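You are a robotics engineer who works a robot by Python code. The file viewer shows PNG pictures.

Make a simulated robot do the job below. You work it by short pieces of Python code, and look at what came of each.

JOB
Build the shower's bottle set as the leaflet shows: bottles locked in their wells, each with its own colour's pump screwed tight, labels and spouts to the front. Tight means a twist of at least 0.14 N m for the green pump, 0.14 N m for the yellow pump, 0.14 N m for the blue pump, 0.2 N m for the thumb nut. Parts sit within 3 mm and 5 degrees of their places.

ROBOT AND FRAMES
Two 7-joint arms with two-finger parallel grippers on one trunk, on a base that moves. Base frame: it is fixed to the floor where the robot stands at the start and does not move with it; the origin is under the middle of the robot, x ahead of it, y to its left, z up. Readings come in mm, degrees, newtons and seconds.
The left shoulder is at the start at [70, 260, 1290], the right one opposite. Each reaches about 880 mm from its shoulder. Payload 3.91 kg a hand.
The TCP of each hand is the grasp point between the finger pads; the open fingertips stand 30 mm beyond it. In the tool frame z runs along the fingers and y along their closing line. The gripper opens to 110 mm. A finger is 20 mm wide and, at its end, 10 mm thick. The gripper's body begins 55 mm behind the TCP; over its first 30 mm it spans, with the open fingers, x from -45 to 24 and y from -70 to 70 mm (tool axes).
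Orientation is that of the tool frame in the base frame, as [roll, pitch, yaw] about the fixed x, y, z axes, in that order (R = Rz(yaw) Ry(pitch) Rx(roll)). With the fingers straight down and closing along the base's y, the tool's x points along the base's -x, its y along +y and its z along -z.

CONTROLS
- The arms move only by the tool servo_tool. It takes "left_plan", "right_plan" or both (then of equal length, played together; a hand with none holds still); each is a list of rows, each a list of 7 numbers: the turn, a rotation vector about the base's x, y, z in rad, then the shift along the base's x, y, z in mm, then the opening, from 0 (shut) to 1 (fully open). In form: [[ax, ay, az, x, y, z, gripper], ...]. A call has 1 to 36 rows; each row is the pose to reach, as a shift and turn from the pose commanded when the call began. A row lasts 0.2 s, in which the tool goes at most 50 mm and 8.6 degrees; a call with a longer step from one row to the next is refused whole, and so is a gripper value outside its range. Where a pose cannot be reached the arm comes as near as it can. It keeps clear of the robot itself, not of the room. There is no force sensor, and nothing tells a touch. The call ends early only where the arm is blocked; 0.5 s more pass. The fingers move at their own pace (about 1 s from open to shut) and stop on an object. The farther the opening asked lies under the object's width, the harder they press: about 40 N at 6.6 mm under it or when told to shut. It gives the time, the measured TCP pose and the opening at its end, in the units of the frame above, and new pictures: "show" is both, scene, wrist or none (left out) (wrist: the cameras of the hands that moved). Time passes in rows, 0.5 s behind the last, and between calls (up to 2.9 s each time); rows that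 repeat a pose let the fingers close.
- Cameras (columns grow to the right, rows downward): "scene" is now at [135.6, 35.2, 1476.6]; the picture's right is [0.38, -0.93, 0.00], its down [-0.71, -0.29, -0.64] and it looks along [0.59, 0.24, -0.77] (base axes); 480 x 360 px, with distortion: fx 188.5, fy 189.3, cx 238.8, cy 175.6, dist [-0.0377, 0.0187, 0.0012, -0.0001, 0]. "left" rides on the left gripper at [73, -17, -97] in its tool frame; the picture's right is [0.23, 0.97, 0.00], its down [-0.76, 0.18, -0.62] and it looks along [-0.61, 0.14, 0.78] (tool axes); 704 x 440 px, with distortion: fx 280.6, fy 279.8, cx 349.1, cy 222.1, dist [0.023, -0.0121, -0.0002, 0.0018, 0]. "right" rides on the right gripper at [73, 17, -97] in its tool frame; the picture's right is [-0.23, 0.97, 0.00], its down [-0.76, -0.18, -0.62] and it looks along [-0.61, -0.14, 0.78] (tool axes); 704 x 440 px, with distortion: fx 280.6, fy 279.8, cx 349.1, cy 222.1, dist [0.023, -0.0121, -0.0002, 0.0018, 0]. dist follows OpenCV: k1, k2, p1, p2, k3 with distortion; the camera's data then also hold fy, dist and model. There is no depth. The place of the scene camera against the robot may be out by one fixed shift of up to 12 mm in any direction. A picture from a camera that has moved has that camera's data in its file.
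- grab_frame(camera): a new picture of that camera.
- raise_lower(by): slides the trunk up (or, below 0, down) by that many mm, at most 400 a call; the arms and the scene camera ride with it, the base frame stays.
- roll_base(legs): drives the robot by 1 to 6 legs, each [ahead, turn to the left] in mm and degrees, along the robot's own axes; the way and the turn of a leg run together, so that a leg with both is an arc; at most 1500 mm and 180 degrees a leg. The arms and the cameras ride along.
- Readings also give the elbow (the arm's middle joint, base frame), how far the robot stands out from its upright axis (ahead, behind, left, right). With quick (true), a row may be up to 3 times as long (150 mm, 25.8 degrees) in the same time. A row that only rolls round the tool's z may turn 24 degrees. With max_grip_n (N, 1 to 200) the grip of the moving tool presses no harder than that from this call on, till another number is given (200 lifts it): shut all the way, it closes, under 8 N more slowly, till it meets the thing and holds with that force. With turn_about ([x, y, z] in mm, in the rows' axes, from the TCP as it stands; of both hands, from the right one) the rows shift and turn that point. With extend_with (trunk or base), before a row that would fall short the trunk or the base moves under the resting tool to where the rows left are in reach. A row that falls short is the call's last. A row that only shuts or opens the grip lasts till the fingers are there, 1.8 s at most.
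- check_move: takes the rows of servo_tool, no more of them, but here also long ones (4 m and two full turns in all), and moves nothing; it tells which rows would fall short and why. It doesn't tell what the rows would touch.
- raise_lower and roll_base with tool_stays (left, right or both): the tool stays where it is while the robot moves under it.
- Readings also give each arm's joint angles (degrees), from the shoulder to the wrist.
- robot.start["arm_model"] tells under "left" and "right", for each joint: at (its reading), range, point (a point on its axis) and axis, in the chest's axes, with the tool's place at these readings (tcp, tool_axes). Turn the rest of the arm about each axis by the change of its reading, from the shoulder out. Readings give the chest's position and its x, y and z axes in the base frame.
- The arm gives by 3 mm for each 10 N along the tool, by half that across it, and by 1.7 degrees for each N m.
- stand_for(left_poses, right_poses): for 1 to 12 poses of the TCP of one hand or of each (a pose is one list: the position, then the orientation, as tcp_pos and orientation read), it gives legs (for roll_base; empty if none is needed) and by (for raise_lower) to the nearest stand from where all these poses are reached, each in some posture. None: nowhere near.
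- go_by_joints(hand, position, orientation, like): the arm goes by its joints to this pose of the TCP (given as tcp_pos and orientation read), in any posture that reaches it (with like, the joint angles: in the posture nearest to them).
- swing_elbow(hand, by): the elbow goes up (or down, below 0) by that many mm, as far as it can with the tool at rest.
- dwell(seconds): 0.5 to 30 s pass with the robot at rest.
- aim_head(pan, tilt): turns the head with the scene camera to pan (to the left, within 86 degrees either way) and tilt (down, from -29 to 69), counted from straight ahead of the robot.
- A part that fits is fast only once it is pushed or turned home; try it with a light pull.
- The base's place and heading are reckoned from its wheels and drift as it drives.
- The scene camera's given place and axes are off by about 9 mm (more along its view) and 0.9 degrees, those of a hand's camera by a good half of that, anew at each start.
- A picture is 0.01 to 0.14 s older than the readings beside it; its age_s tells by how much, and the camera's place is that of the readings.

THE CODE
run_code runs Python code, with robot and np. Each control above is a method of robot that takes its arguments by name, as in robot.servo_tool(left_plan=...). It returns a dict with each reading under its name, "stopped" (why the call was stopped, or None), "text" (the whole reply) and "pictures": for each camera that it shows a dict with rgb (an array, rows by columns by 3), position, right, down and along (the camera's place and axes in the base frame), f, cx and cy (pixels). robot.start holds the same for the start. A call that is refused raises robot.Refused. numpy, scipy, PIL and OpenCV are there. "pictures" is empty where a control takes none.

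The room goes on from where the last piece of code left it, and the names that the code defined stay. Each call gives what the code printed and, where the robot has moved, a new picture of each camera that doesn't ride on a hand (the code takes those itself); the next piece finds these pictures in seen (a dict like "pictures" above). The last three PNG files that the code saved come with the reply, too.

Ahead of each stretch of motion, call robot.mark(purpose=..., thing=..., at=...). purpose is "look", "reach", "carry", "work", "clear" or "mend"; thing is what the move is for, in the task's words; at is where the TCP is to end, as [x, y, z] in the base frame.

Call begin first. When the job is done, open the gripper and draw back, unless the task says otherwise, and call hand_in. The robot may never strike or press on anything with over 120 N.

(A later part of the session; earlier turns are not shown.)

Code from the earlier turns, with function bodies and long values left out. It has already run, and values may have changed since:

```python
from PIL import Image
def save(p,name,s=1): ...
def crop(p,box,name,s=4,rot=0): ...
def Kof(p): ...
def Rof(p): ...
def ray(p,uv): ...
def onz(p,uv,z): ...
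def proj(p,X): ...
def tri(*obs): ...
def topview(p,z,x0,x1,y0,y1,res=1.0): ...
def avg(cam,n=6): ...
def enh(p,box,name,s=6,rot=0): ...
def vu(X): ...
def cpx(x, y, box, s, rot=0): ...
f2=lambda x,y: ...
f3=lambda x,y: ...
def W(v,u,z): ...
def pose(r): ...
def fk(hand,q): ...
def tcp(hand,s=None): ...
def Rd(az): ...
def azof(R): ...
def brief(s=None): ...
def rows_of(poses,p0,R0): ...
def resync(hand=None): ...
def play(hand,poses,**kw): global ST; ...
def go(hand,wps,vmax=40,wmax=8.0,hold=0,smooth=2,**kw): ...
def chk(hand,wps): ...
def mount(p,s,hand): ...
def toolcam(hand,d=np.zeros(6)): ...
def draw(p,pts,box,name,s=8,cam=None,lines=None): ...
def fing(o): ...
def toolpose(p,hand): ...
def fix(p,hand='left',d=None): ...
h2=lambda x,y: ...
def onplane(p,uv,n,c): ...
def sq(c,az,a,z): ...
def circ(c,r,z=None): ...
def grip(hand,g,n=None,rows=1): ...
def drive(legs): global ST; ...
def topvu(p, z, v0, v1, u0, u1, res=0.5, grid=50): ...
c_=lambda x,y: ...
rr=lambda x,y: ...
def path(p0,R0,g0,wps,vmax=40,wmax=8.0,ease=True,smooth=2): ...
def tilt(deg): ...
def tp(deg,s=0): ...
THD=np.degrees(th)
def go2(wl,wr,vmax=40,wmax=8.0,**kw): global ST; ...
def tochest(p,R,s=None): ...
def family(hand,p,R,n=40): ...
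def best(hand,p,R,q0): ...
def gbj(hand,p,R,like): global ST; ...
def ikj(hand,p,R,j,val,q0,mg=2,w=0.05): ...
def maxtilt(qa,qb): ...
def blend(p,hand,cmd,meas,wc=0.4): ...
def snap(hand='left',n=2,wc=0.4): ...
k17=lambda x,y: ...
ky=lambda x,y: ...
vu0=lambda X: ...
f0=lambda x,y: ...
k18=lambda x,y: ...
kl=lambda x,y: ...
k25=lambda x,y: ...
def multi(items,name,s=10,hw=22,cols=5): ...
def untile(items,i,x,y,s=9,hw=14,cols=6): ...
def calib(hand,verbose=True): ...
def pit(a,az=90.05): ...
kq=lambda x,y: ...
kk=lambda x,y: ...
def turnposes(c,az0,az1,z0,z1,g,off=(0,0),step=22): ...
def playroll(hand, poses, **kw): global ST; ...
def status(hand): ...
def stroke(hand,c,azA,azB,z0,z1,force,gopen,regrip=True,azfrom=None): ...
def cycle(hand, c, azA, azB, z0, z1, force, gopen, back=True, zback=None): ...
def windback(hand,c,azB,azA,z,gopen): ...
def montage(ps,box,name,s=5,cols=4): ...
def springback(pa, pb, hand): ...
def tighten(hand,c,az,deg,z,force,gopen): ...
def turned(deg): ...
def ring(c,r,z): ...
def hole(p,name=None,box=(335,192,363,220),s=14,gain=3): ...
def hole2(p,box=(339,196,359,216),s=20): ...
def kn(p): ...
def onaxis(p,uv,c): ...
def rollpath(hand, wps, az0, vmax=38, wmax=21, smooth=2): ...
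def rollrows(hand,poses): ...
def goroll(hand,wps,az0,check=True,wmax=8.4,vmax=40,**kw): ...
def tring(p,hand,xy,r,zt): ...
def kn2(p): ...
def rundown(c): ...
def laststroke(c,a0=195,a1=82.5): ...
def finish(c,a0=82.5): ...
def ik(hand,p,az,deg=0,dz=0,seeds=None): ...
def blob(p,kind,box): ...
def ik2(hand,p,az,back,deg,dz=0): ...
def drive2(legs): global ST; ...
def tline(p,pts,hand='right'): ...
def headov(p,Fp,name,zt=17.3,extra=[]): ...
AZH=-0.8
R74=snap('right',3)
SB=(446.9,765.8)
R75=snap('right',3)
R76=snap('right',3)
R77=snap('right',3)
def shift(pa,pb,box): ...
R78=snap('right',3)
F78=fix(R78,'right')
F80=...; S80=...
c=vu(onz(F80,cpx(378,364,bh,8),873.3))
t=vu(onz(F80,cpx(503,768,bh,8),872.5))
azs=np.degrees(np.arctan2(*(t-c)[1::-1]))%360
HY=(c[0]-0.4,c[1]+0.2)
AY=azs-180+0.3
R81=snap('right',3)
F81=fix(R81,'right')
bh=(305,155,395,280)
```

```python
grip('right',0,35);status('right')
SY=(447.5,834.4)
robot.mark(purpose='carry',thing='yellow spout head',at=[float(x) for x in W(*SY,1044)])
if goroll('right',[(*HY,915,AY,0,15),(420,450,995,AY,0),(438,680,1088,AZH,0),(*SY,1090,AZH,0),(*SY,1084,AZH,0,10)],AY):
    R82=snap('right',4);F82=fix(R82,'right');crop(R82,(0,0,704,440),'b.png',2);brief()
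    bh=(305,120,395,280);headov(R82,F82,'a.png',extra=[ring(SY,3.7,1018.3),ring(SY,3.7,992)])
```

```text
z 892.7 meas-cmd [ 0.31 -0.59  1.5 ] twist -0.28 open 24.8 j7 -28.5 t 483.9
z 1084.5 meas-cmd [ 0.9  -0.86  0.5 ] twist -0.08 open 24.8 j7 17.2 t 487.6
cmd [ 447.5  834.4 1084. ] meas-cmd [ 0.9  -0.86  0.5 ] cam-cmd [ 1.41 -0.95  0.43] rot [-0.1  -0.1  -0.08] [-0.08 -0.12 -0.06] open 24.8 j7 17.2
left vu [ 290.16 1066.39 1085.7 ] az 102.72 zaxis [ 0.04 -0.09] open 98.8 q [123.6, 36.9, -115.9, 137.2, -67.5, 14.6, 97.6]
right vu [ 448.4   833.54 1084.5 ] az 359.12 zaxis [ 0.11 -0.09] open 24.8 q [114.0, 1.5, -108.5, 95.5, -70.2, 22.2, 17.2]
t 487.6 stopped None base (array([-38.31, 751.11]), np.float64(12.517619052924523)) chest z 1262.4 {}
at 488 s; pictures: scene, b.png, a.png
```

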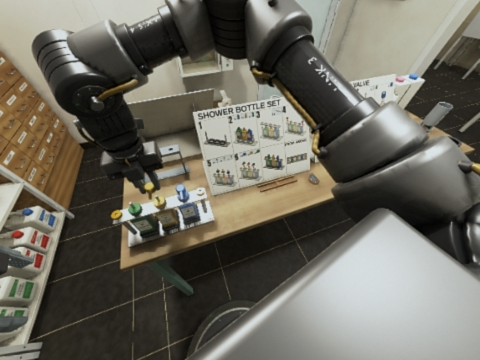

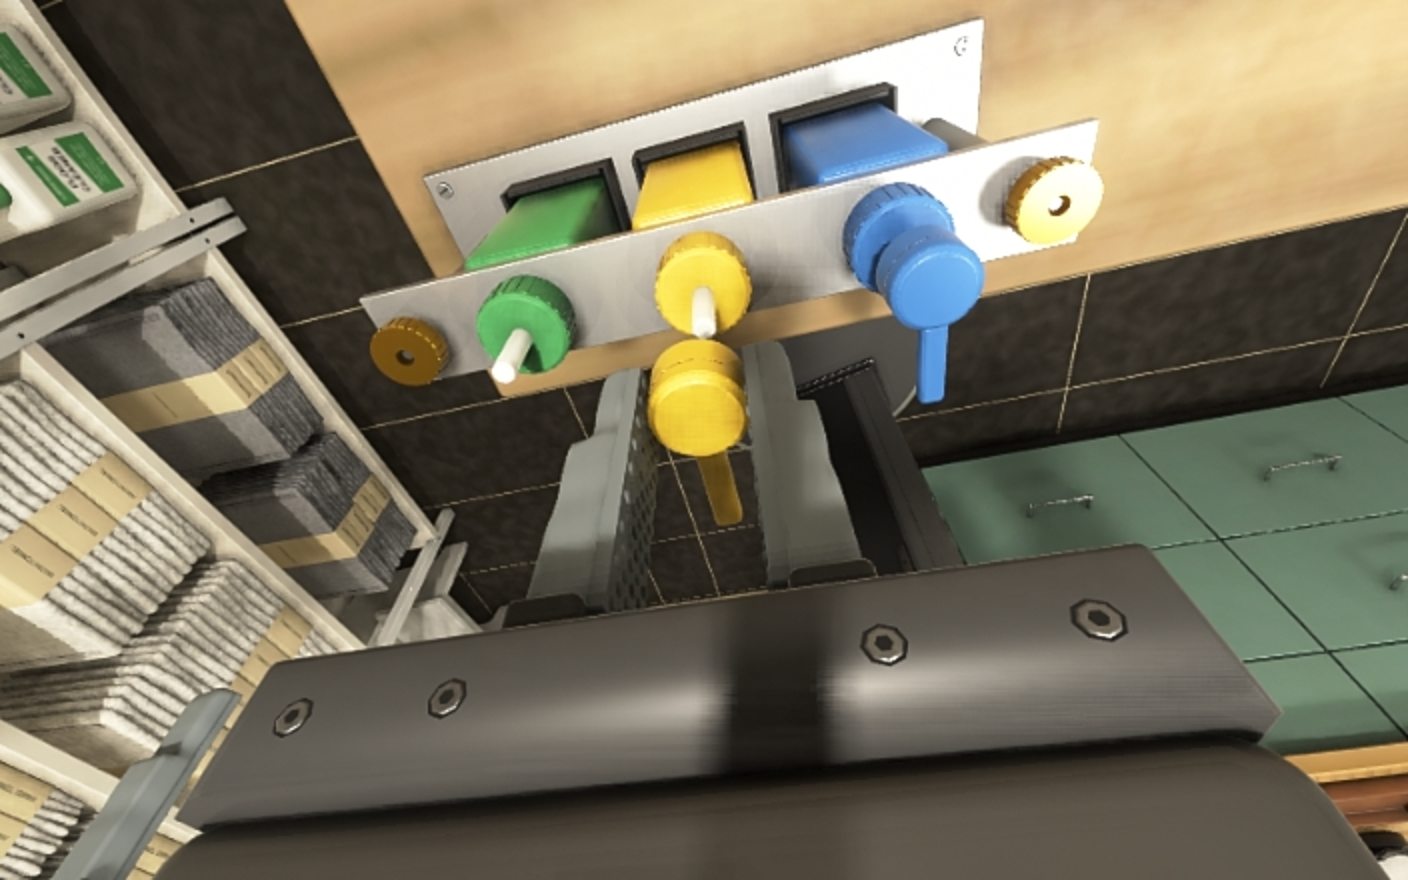

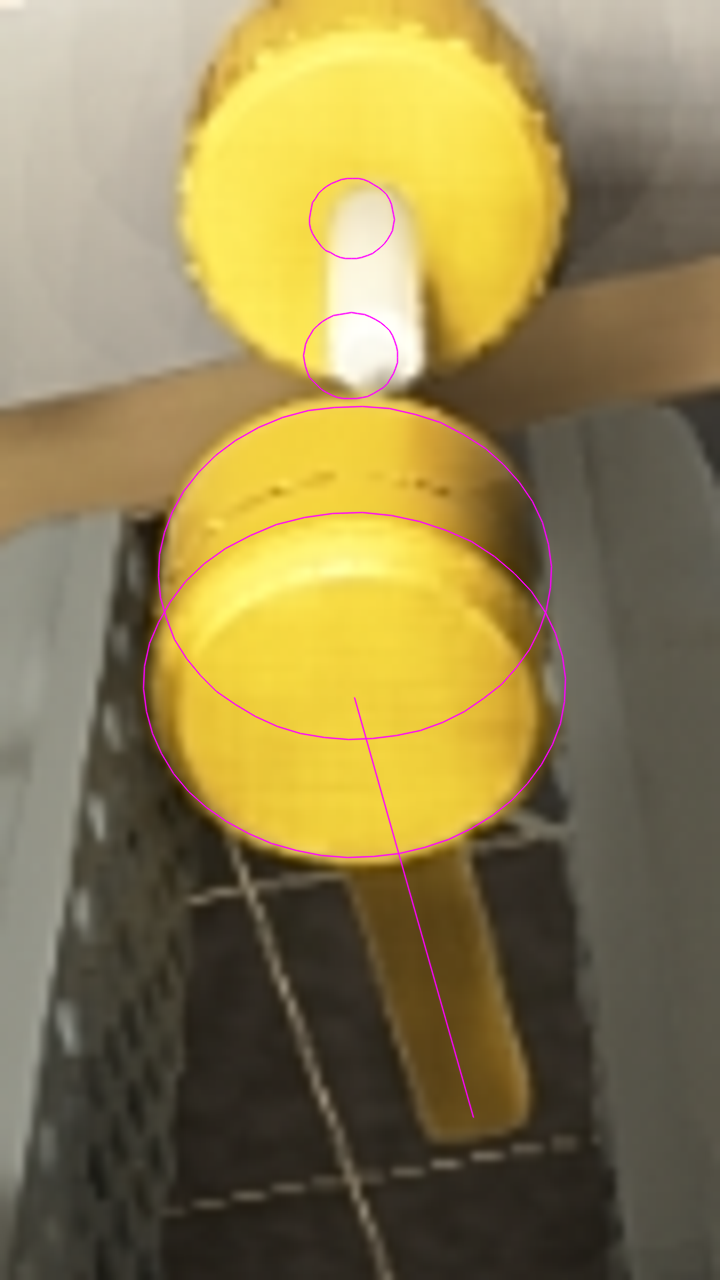

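```python
t_,R_=toolpose(R82,'right');print('tcp',vu(t_))
a=vu(onz(F82,cpx(376,355,bh,8),1018.3));b=vu(onz(F82,cpx(374,222,bh,8),992));print(a,b)
c=R_.T@(onz(F82,cpx(357,709,bh,8),t_[2]-17)-t_);t=R_.T@(onz(F82,cpx(480,1137,bh,8),t_[2]-18.5)-t_);print('head in tool',c.round(2),np.degrees(np.arctan2(*(t-c)[1::-1]))%360)
bb_=(415,85,505,210);crop(R82,bb_,'a.png',8)
cb=vu(onz(F82,h2(937,287),1027.3));tb=vu(onz(F82,h2(933,400),1026));print('blue head',cb,np.degrees(np.arctan2(*(tb-cb)[1::-1]))%360,np.linalg.norm(tb-cb))
print('green stem',vu(onz(F82,h2(504,371),1018.3)),vu(onz(F82,h2(520,338),992)))
```

```text
tcp [ 448.19  833.86 1084.28]
[ 447.1   832.42 1018.3 ] [446.7  832.55 992.  ]
head in tool [ 0.01  0.2  17.  ] 180.21852471001034
blue head [ 448.18  765.04 1027.3 ] 179.75006828059747 40.122845887771135
green stem [ 447.97  900.27 1018.3 ] [446.8  902.23 992.  ]
at 488 s; pictures: a.png
```

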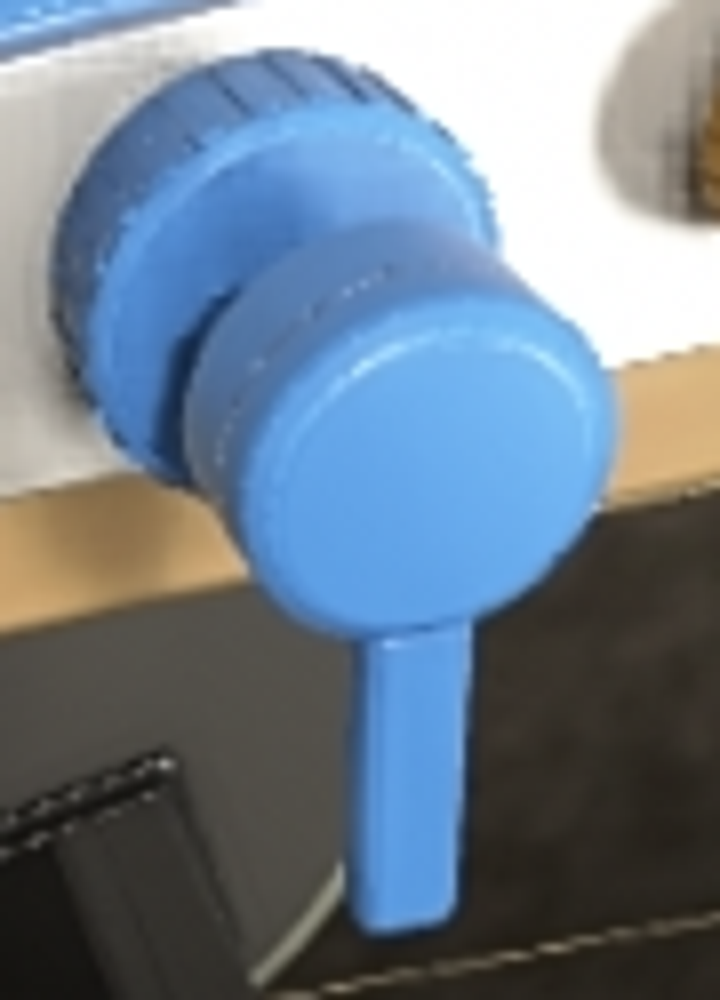

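```python
SY=(446.3,833.2)
robot.mark(purpose='work',thing='yellow spout head',at=[float(x) for x in W(*SY,1044)])
goroll('right',[(*SY,1058,AZH,0,14),(*SY,1040,AZH,0,3)],AZH,check=False)
R83=snap('right',3);F83=fix(R83,'right')
headov(R83,F83,'a.png',extra=[tring(R83,'right',(0,.2),16.5,1044.3-990),tring(R83,'right',(0,.2),16.5,1044.3-976)])
```

```text
z 1044.2 meas-cmd [1.04 0.7  4.2 ] twist -0.28 open 24.8 j7 18.4 t 489.9
cmd [ 446.3  833.2 1040. ] meas-cmd [1.04 0.7  4.2 ] cam-cmd [0.29 0.01 4.41] rot [-0.21 -0.5  -0.28] [-0.17 -0.35 -0.22] open 24.8 j7 18.4
at 490 s; pictures: scene, a.png
```

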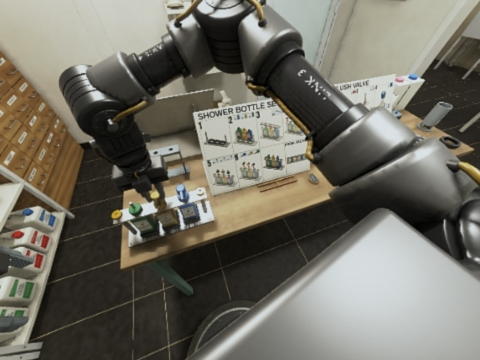

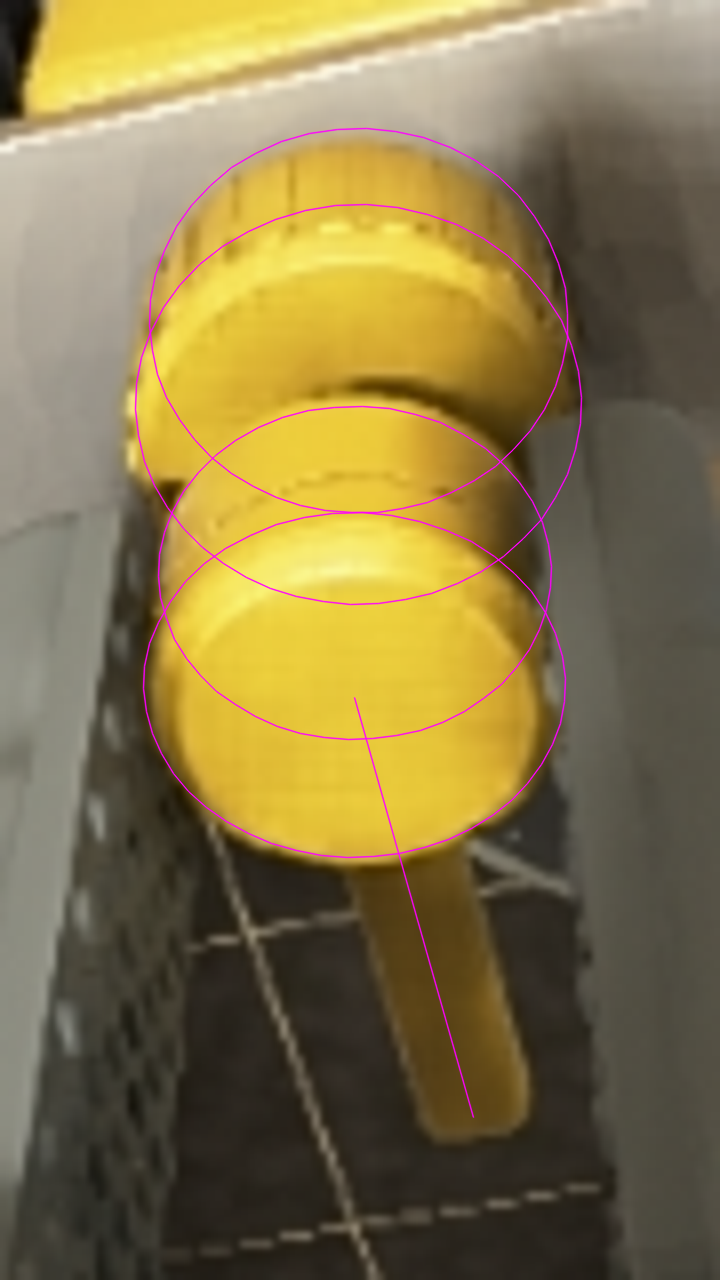

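```python
goroll('right',[(*SY,1033,AZH,0,3.5)],AZH,check=False);R84=avg('right',3)
goroll('right',[(*SY,1047.3,AZH,0,5)],AZH,check=False);R85=snap('right',3)
for p in (R83,R85): print('bar',shift(R84,p,(380,105,450,150)),'collar',shift(R84,p,(326,136,374,163)),'head',shift(R84,p,(328,168,372,230)))
Image.fromarray(np.hstack([np.array(Image.fromarray(p['rgb']).crop((310,120,390,250)).resize((480,780),Image.BICUBIC)) for p in (R84,R85,R78)])).save('a.png')
```

```text
z 1044.2 meas-cmd [ 0.49  1.08 11.2 ] twist -0.38 open 24.8 j7 18.5 t 491.0
z 1045.0 meas-cmd [ 0.12  0.63 -2.3 ] twist -0.18 open 24.8 j7 18.4 t 492.1
cmd [ 446.3  833.2 1047.3] meas-cmd [ 0.12  0.63 -2.3 ] cam-cmd [-0.98 -1.4  -3.67] rot [-0.4   0.11 -0.18] [-0.23 -0.08 -0.14] open 24.8 j7 18.4
bar (array([-0.63, -0.9 ], dtype=float32), 0.99) collar (array([-0.17, -0.63], dtype=float32), 0.97) head (array([-0.1 , -0.13], dtype=float32), 0.99)
bar (array([-1.51, -2.15], dtype=float32), 0.98) collar (array([-0.25, -0.86], dtype=float32), 0.95) head (array([-0.18, -0.12], dtype=float32), 0.98)
at 492 s; pictures: scene, a.png
```

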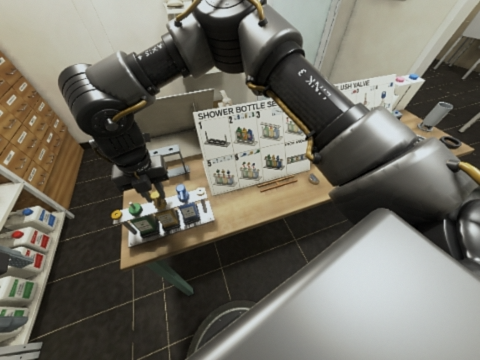

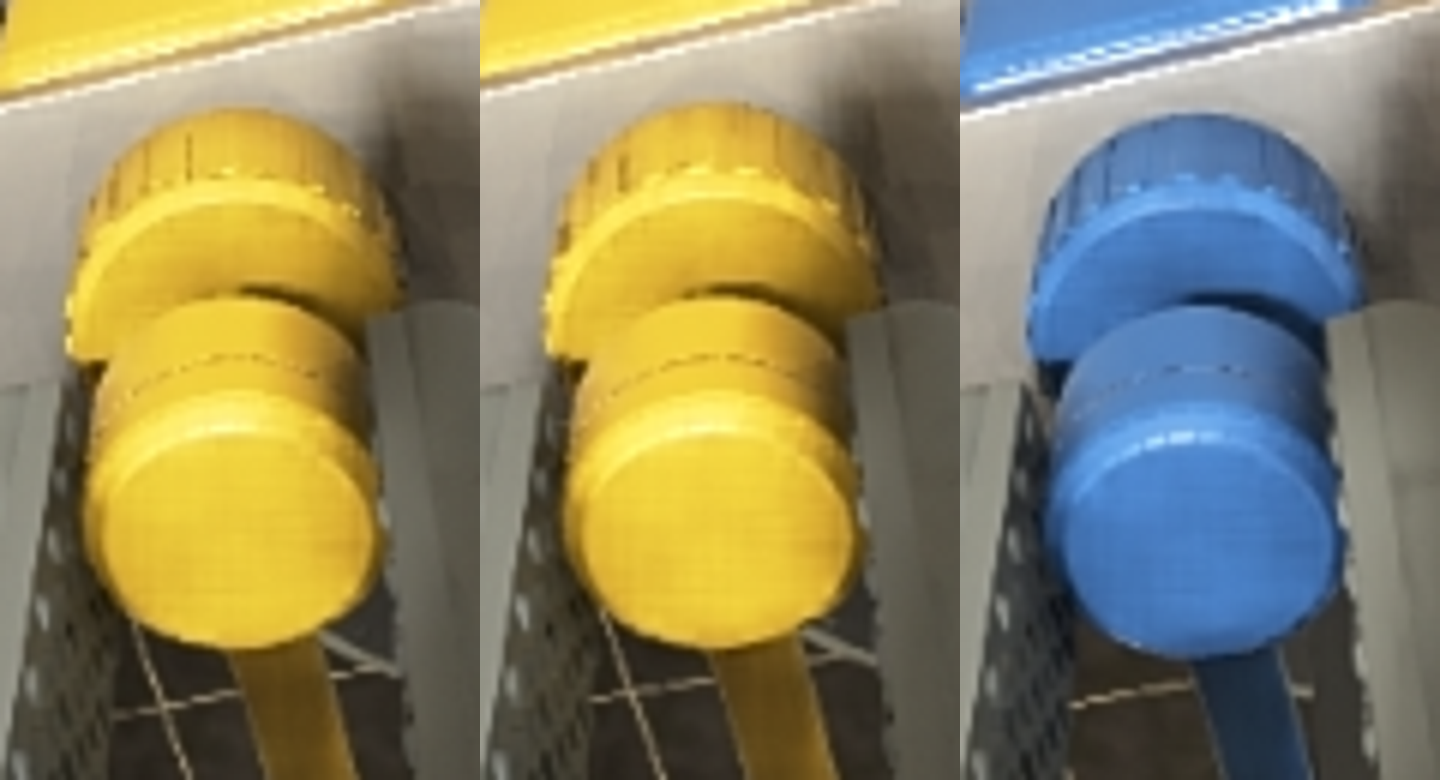

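```python
crop(S80,(320,130,410,195),'a.png',12)
for px in ((340,177.5),(348,165),(359,160),(378,155)): print(px,vu(onz(S80,px,870)))
HG=(413,169)
wps=[(*SY,1072,AZH,.38,18),(444,805,1088,-3,.38),(436,690,1085,-15,.38),(416,230,975,-68,.38),(*HG,950,-75,.38,25),(*HG,928,-75,.38,15),(*HG,891,-75,.38,15)]
ps_=rollpath('right',wps,AZH,vmax=40,wmax=8.4);print(len(ps_))
print(robot.check_move(right_plan=rollrows('right',ps_))['text'])
```

```text
(340, 177.5) [415.11 172.88 870.  ]
(348, 165) [460.71  93.   870.  ]
(359, 160) [468.72  24.84 870.  ]
(378, 155) [464.75 -82.28 870.  ]
25
right hand would fall short: row 18, 19, 20 (row 18: joint 3, 5 at its end (1 is at the shoulder); short by 13.0 mm and 1.0 degrees; another posture of the arm reaches the last pose; with extend_with the robot looks for a place from which the rows are in reach)
at 492 s; pictures: scene, a.png
```

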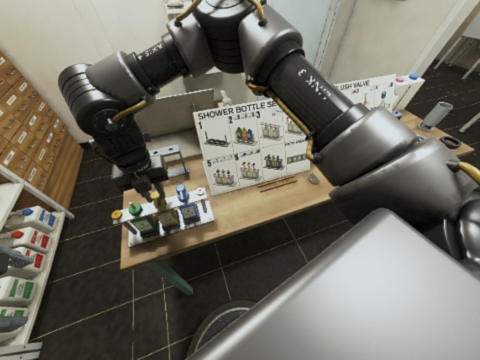

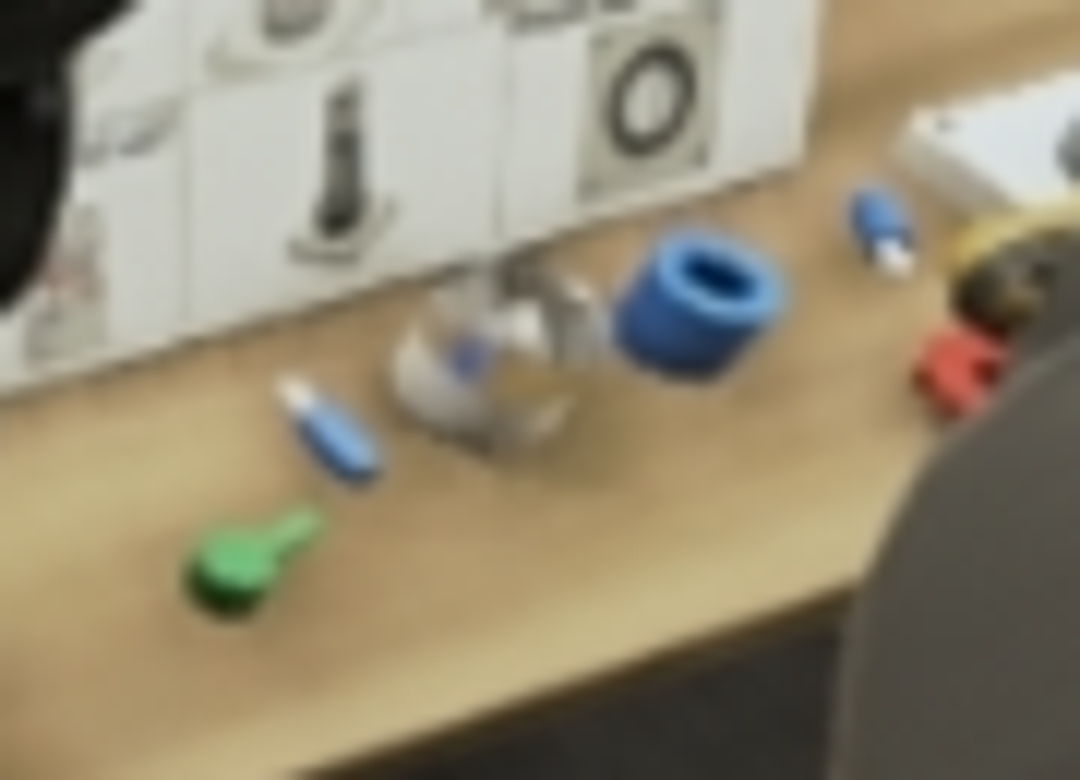

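```python
def tryp(wps,az0=AZH,vmax=90,wmax=20):
    ps_=rollpath('right',wps,az0,vmax=vmax,wmax=wmax,smooth=0);
    c=robot.check_move(right_plan=rollrows('right',ps_[:36]));return len(ps_),c['text'][:260]
out=[(*SY,1080,AZH,.38),(436,690,1085,-15,.38)]
back=lambda zz:[(*HG,zz,-70,0),(416,330,zz+10,-20,0),(436,690,1088,110,0),(447,901,1088,180,0)]
for name,mid in (('low',[(425,480,960,-40,.38),(416,330,935,-58,.38),(*HG,928,-75,.38)]),('far',[(450,480,990,-40,.38),(470,300,960,-58,.38),(*HG,928,-75,.38)]),('near',[(400,480,960,-40,.38),(380,300,930,-58,.38),(*HG,928,-75,.38)])):
    print(name,tryp(out+mid+[(*HG,891,-75,.38)]))
    print(name,'+back',tryp(out+mid+[(*HG,891,-75,.38)]+back(925)))
for z in (891,928,975): 
    for deg in (0,-6,-12): print(z,deg,ik2('right',W(*HG,z),-75,0,deg))
```

```text
low (9, 'every row is in reach')
low +back (22, 'every row is in reach')
far (9, 'every row is in reach')
far +back (22, 'every row is in reach')
near (9, 'every row is in reach')
near +back (22, 'every row is in reach')
891 0 ([82.0, 89.0, -105.0, 91.0, -67.0, -1.0, -1.0], np.float64(0.0))
891 -6 ([95.0, 79.0, -120.0, 89.0, -65.0, 1.0, 1.0], np.float64(0.0))
891 -12 ([94.0, 68.0, -121.0, 85.0, -63.0, 4.0, 3.0], np.float64(0.0))
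928 0 ([-24.0, 108.0, -19.0, 98.0, -45.0, 11.0, 10.0], np.float64(0.0))
928 -6 ([106.0, 80.0, -125.0, 91.0, -71.0, 2.0, 2.0], np.float64(0.0))
928 -12 ([103.0, 69.0, -125.0, 88.0, -67.0, 6.0, 4.0], np.float64(0.0))
975 0 ([-15.0, 113.0, -25.0, 100.0, -47.0, 15.0, 11.0], np.float64(0.0))
975 -6 ([121.0, 80.0, -133.0, 93.0, -78.0, 4.0, 3.0], np.float64(0.0))
975 -12 ([114.0, 69.0, -130.0, 90.0, -72.0, 8.0, 5.0], np.float64(0.0))
at 492 s; pictures: scene
```

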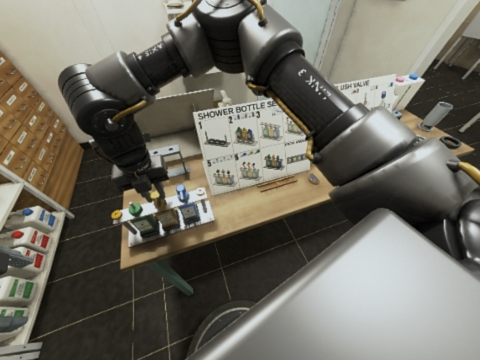

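```python
bz=(320,130,410,195)
c=vu(onz(S80,cpx(238,558,bz,12),874.5));t=vu(onz(S80,cpx(318,518,bz,12),873.5));print(c,t,np.degrees(np.arctan2(*(t-c)[1::-1]))%360)
for azg in (75,82,90):
    wps=[(*SY,1072,AZH,.38,18),(444,805,1088,2,.38),(436,690,1085,15,.38),(425,480,965,45,.38),(416,330,938,azg-15,.38),(*HG,928,azg,.38),(*HG,891,azg,.38,15)]
    print(azg,tryp(wps,vmax=45,wmax=9))
    print('  back',tryp(wps[:2]+[w[:5] for w in wps[2:]]+[(*HG,925,azg,0),(416,330,938,azg-20,0),(425,480,975,35,0),(436,690,1088,0,0),(447,901,1090,-25,0),(447,901,1033,-25,0)]))
```

```text
[420.13 174.44 874.5 ] [426.   134.98 873.5 ] 278.4553244164226
75 (20, 'every row is in reach')
  back (20, 'every row is in reach')
82 (20, 'every row is in reach')
  back (20, 'every row is in reach')
90 (20, 'every row is in reach')
  back (20, 'every row is in reach')
at 492 s; pictures: scene
```

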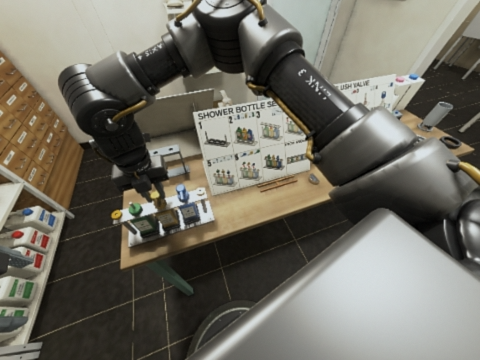

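```python
robot.mark(purpose='clear',thing='yellow spout head',at=[float(x) for x in W(*SY,1075)])
playroll('right',[(W(*SY,1043.4),Rd(THD+AZH),0),(W(*SY,1043.4),Rd(THD+AZH),.38)]);status('right')
HG=(414,168)
robot.mark(purpose='reach',thing='green spout head',at=[float(x) for x in W(*HG,891)])
if goroll('right',[(*SY,1072,AZH,.38,18),(444,805,1088,2,.38),(436,690,1085,15,.38),(425,480,965,45,.38),(416,330,940,68,.38),(414,190,930,82,.38),(*HG,928,84,.38,18)],AZH):
    R86=snap('right',3);F86=fix(R86,'right');bh=(295,115,415,260)
    draw(F86,[],bh,'a.png',8,lines=[ring(HG,13,873),ring(HG,13,859),[W(*HG,873.5),W(HG[0]+38*np.cos(np.radians(279)),HG[1]+38*np.sin(np.radians(279)),873.5)]]);brief()
    crop(R86,(0,0,704,440),'b.png',2)
```

```text
z 1044.7 meas-cmd [0.85 2.14 1.3 ] twist -0.18 open 42.0 j7 18.1 t 492.8
z 928.2 meas-cmd [ 0.17 -0.29  0.2 ] twist -0.48 open 42.0 j7 -160.1 t 497.5
cmd [414. 168. 928.] meas-cmd [ 0.17 -0.29  0.2 ] cam-cmd [-0.53 -0.32 -0.01] rot [ 0.38 -0.24 -0.48] [ 0.5  -0.22 -0.47] open 42.0 j7 -160.1
left vu [ 290.23 1067.6  1085.  ] az 102.72 zaxis [ 0.04 -0.09] open 98.8 q [124.0, 37.0, -115.8, 137.2, -67.5, 15.1, 97.5]
right vu [414.17 167.71 928.2 ] az 83.52 zaxis [0.19 0.41] open 42.0 q [110.0, 91.8, -123.0, 92.9, -76.7, -0.9, -160.1]
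t 497.5 stopped None base (array([-38.31, 751.11]), np.float64(12.517619052924523)) chest z 1260.3 {}
at 498 s; pictures: scene, a.png, b.png
```

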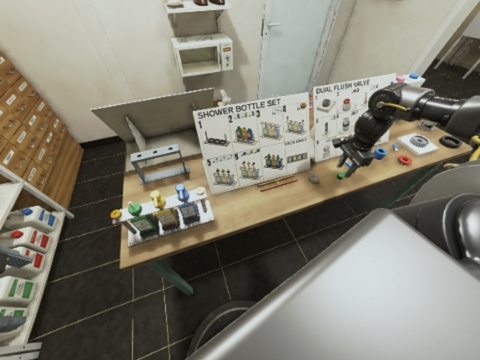

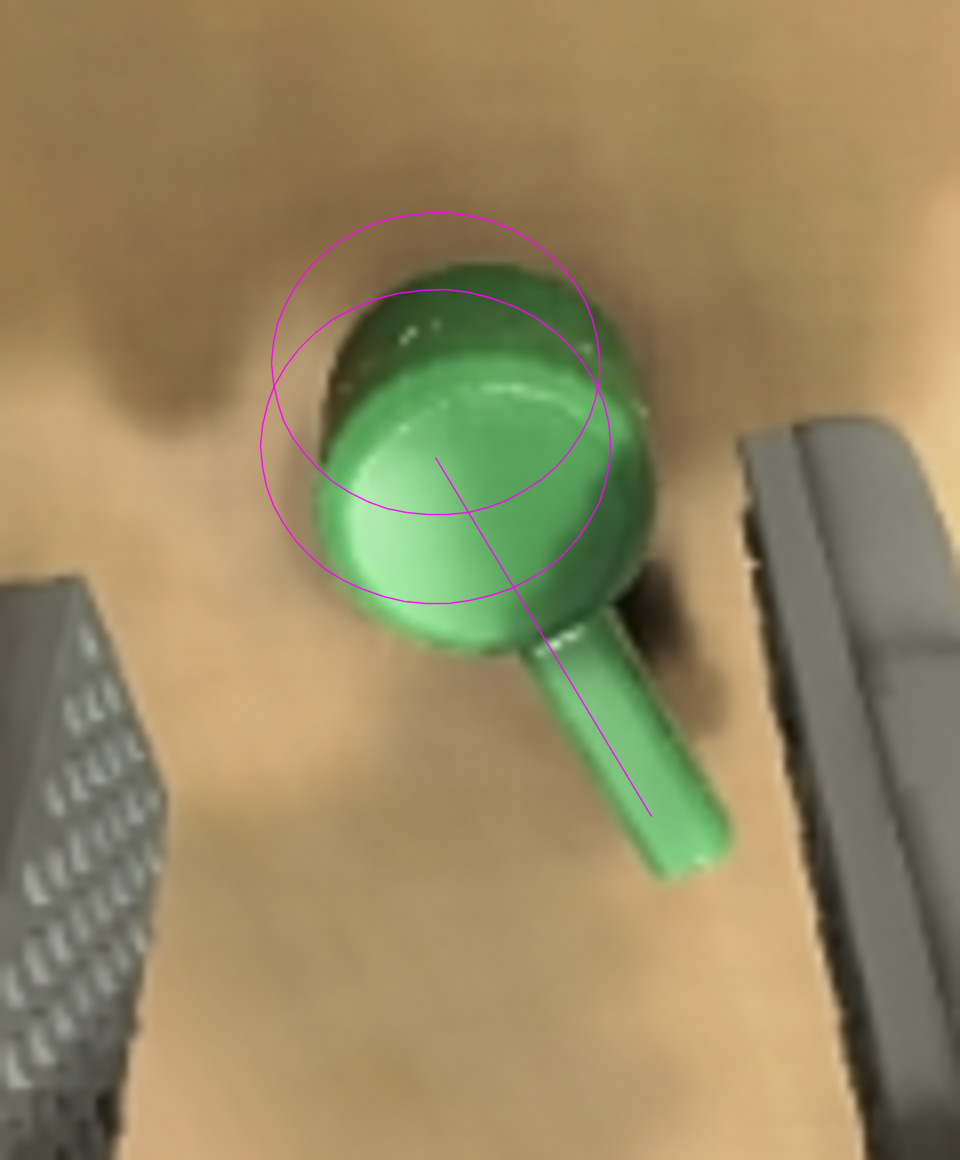

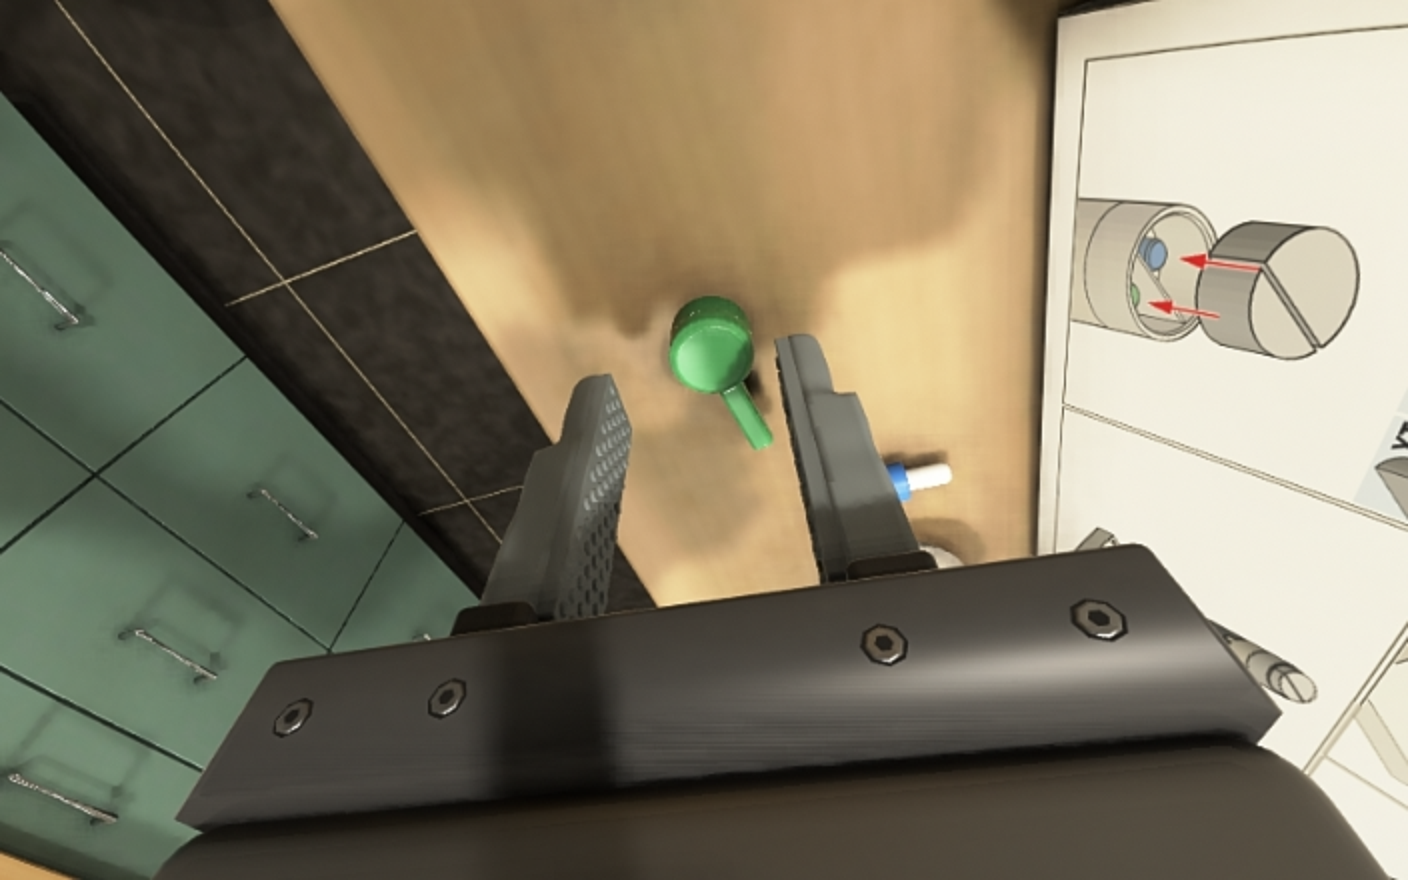

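```python
c=vu(onz(F86,cpx(487,503,bh,8),873.3));t=vu(onz(F86,cpx(698,866,bh,8),872.5));azs=np.degrees(np.arctan2(*(t-c)[1::-1]))%360;print(c,azs,vu(onz(F86,h2(1045,300),860)))
HG=(c[0]-0.1,c[1]+0.2);AG=86
if goroll('right',[(*HG,912,AG,.38,16),(*HG,891.2,AG,.38,14)],84):
    R87=snap('right',3);F87=fix(R87,'right');bh=(305,155,415,280)
    headov(R87,F87,'a.png')
```

```text
[416.38 162.96 873.3 ] 278.1643239658572 [515.97 140.25 860.  ]
z 890.4 meas-cmd [-0.37 -0.14 -0.8 ] twist -0.28 open 42.0 j7 -162.9 t 498.7
cmd [416.28 163.16 891.2 ] meas-cmd [-0.37 -0.14 -0.8 ] cam-cmd [-0.48  0.09 -0.68] rot [ 0.39 -0.13 -0.28] [ 0.45 -0.06 -0.2 ] open 42.0 j7 -162.9
at 499 s; pictures: scene, a.png
```

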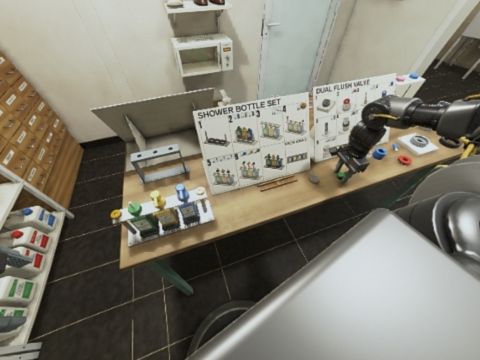

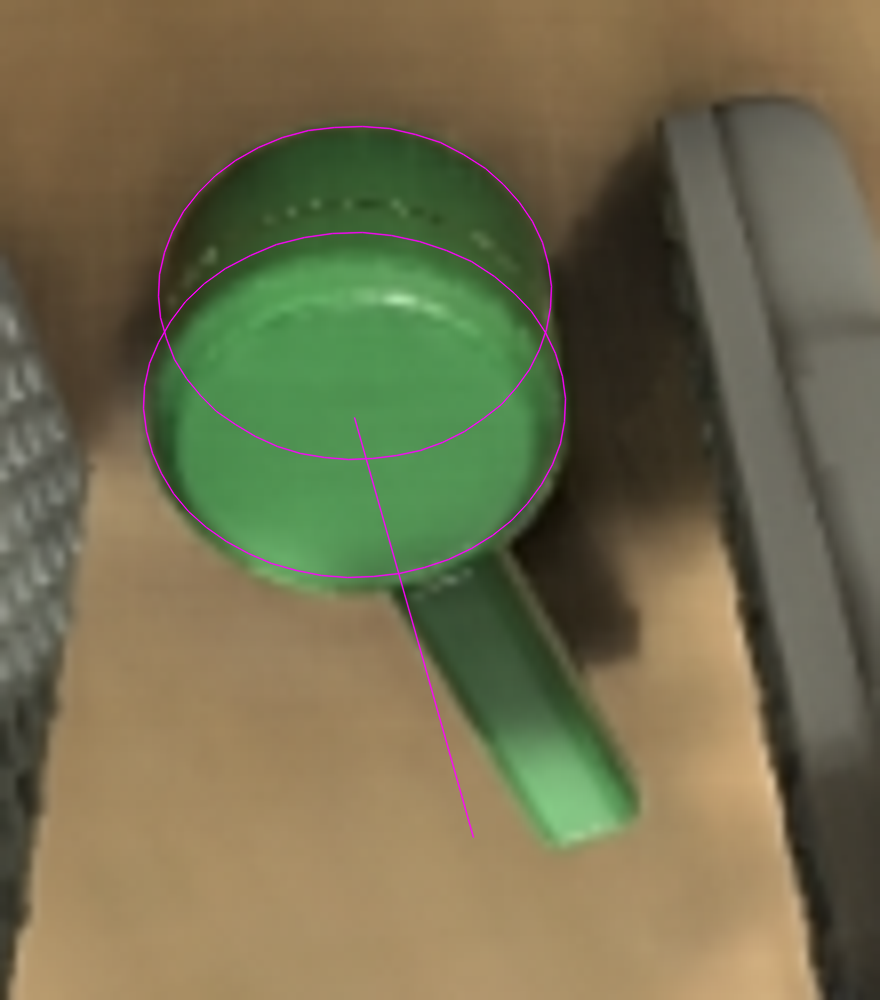

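```python
grip('right',0,35);status('right')
SG=(446.7,901.5);AZG=-13.0
robot.mark(purpose='carry',thing='green spout head',at=[float(x) for x in W(*SG,1043)])
if goroll('right',[(*HG,912,AG,0,15),(415,200,932,80,0,30),(416,330,942,64,0),(425,480,980,40,0),(436,680,1088,10,0),(*SG,1090,AZG,0),(*SG,1083,AZG,0,10)],AG):
    R88=snap('right',4);F88=fix(R88,'right');crop(R88,(0,0,704,440),'b.png',2);brief()
    bh=(305,120,395,280);headov(R88,F88,'a.png',extra=[ring(SG,3.7,1018.3),ring(SG,3.7,992)])
```

```text
z 890.6 meas-cmd [-0.15 -0.68 -0.6 ] twist -0.28 open 24.8 j7 -162.9 t 499.9
z 1082.9 meas-cmd [ 1.07 -0.25 -0.1 ] twist 0.02 open 24.8 j7 26.2 t 505.0
cmd [ 446.7  901.5 1083. ] meas-cmd [ 1.07 -0.25 -0.1 ] cam-cmd [ 0.44 -1.09 -0.82] rot [-0.24 -0.15  0.02] [-0.25 -0.24 -0.09] open 24.8 j7 26.2
left vu [ 290.75 1067.01 1085.1 ] az 102.72 zaxis [ 0.04 -0.09] open 98.8 q [123.8, 36.9, -115.9, 137.2, -67.5, 14.8, 97.6]
right vu [ 447.77  901.25 1082.9 ] az 347.02 zaxis [ 0.18 -0.22] open 24.8 q [113.5, -9.3, -109.6, 81.0, -70.6, 26.4, 26.2]
t 505.0 stopped None base (array([-38.31, 751.11]), np.float64(12.517619052924523)) chest z 1262.6 {}
at 505 s; pictures: scene, b.png, a.png
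```

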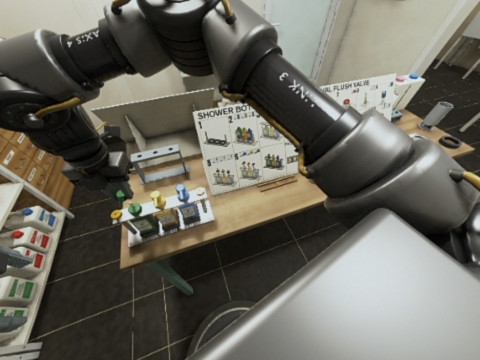

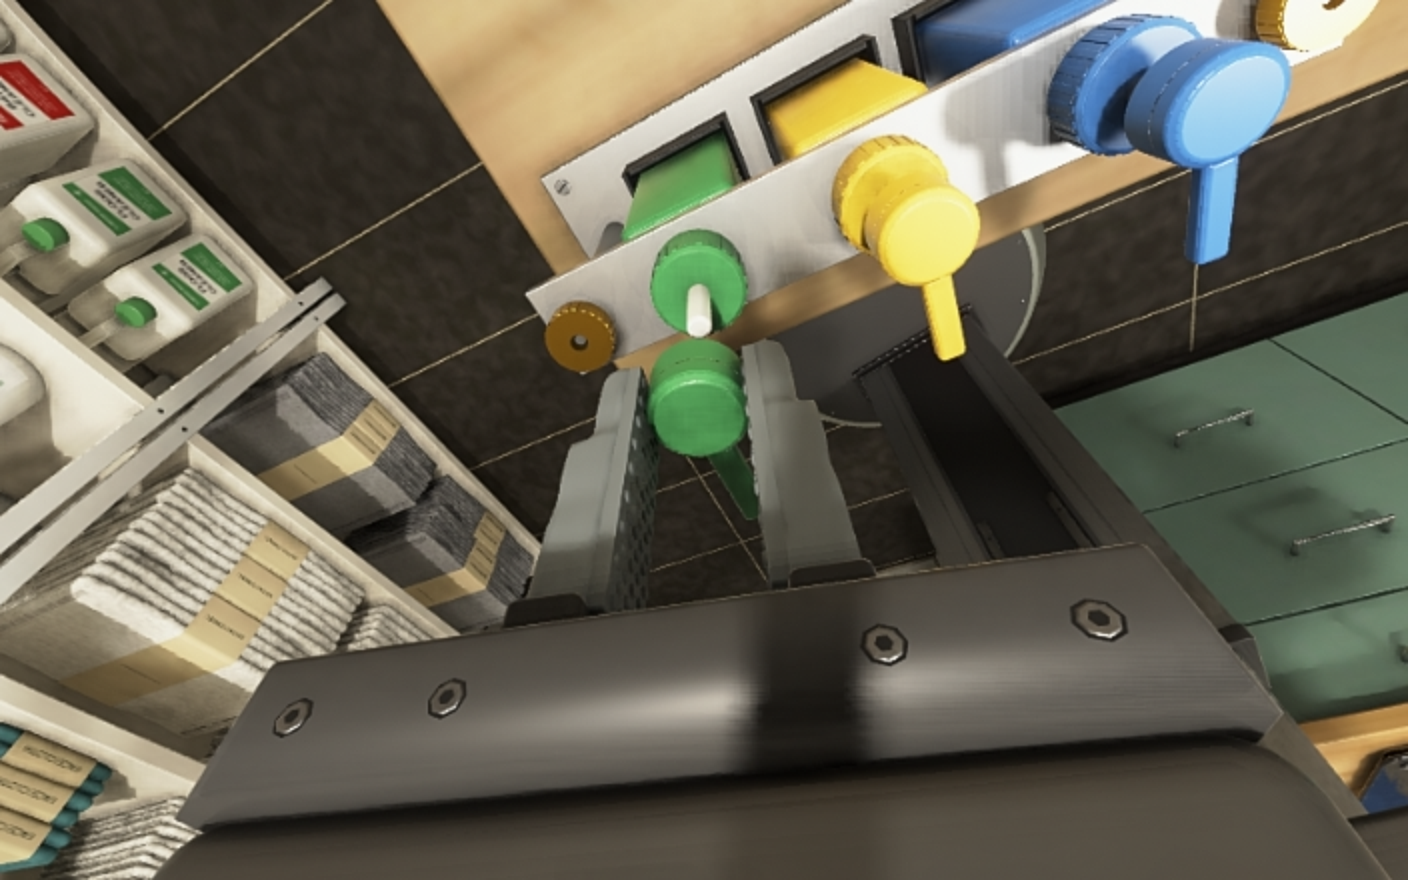

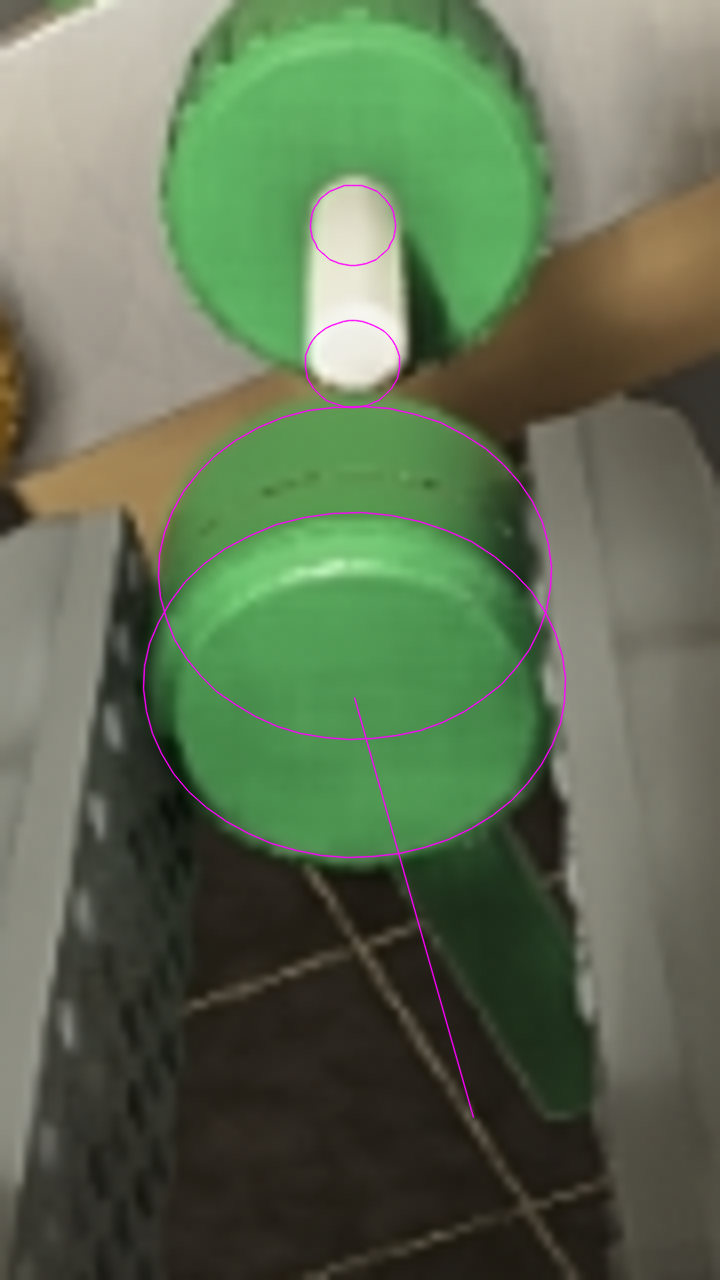

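```python
t_,R_=toolpose(R88,'right');print('tcp',vu(t_))
a=vu(onz(F88,cpx(357,349,bh,8),1018.3));b=vu(onz(F88,cpx(355,217,bh,8),992));print(a,b)
for zt in (16,17): print('head',vu(onz(F88,cpx(357,708,bh,8),t_[2]-zt)))
p1=vu(onz(F88,cpx(395,872,bh,8),t_[2]-19));p2=vu(onz(F88,cpx(549,1113,bh,8),t_[2]-19));print('green spout',np.degrees(np.arctan2(*(p2-p1)[1::-1]))%360)
p1=vu(onz(F82,cpx(352,880,bh,8),1084.3-19));p2=vu(onz(F82,cpx(430,1135,bh,8),1084.3-19));print('yellow spout in hand, same method',np.degrees(np.arctan2(*(p2-p1)[1::-1]))%360)
for nm,c_,t in (('yellow',(934,236),(953,357)),('blue',(1236,108),(1211,261))):
    cb=vu(onz(F88,h2(*c_),1027.3));tb=vu(onz(F88,h2(*t),1026));print(nm,cb,np.degrees(np.arctan2(*(tb-cb)[1::-1]))%360,np.linalg.norm(tb-cb))
a=vu(onz(F88,h2(527,292),974.5));b=vu(onz(F88,h2(1110,0),974.5));print('bar edge',np.degrees(np.arctan2(*(a-b)[1::-1])))
```

```text
tcp [ 447.15  901.1  1082.72]
[ 447.68  900.59 1018.3 ] [447.29 900.98 992.  ]
head [ 447.86  900.5  1066.72]
head [ 447.22  900.81 1065.72]
green spout 180.59708447063744
yellow spout in hand, same method 179.2315351278374
yellow [ 448.04  831.95 1027.3 ] 177.19198934239577 40.05008163668213
blue [ 446.9   764.16 1027.3 ] 176.87564399116653 39.34827095290609
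bar edge 89.38580531242606
at 505 s; pictures: none, as the robot has not moved
```

```python
SG=(446.6,901.6);AZG=-13.8
robot.mark(purpose='work',thing='green spout head',at=[float(x) for x in W(*SG,1043)])
goroll('right',[(*SG,1057,AZG,0,14),(*SG,1039.5,AZG,0,3)],-13,check=False)
R89=snap('right',3);F89=fix(R89,'right')
headov(R89,F89,'a.png')
if tcp('right')[0][2]<1046:
    goroll('right',[(*SG,1032.5,AZG,0,3.5)],AZG,check=False);R90=avg('right',3)
    goroll('right',[(*SG,1046.7,AZG,0,5)],AZG,check=False);R91=snap('right',3)
    for p in (R89,R91): print('bar',shift(R90,p,(380,95,450,140)),'collar',shift(R90,p,(326,136,374,163)),'head',shift(R90,p,(328,168,372,230)))
    Image.fromarray(np.hstack([np.array(Image.fromarray(p['rgb']).crop((310,120,390,250)).resize((480,780),Image.BICUBIC)) for p in (R90,R91,R85)])).save('b.png')
```

```text
z 1043.5 meas-cmd [0.72 0.73 4.  ] twist -0.38 open 24.8 j7 27.8 t 507.0
cmd [ 446.6  901.6 1039.5] meas-cmd [0.72 0.73 4.  ] cam-cmd [ 1.45 -1.6   4.47] rot [-0.29 -0.34 -0.38] [-0.2  -0.36 -0.43] open 24.8 j7 27.8
z 1043.0 meas-cmd [ 0.49  0.56 10.5 ] twist -0.58 open 24.8 j7 27.9 t 507.7
z 1044.0 meas-cmd [ 0.62  0.74 -2.7 ] twist -0.38 open 24.8 j7 27.6 t 508.6
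cmd [ 446.6  901.6 1046.7] meas-cmd [ 0.62  0.74 -2.7 ] cam-cmd [ 0.33 -0.17 -2.85] rot [-0.32 -0.02 -0.38] [-0.35 -0.12 -0.31] open 24.8 j7 27.6
bar (array([-0.74, -1.  ], dtype=float32), 0.99) collar (array([-0.18, -0.57], dtype=float32), 0.96) head (array([-0.02, -0.05], dtype=float32), 1.0)
bar (array([-0.69, -1.13], dtype=float32), 0.98) collar (array([-0.2, -0.5], dtype=float32), 0.79) head (array([-0.05, -0.02], dtype=float32), 0.99)
at 509 s; pictures: scene, a.png, b.png
```

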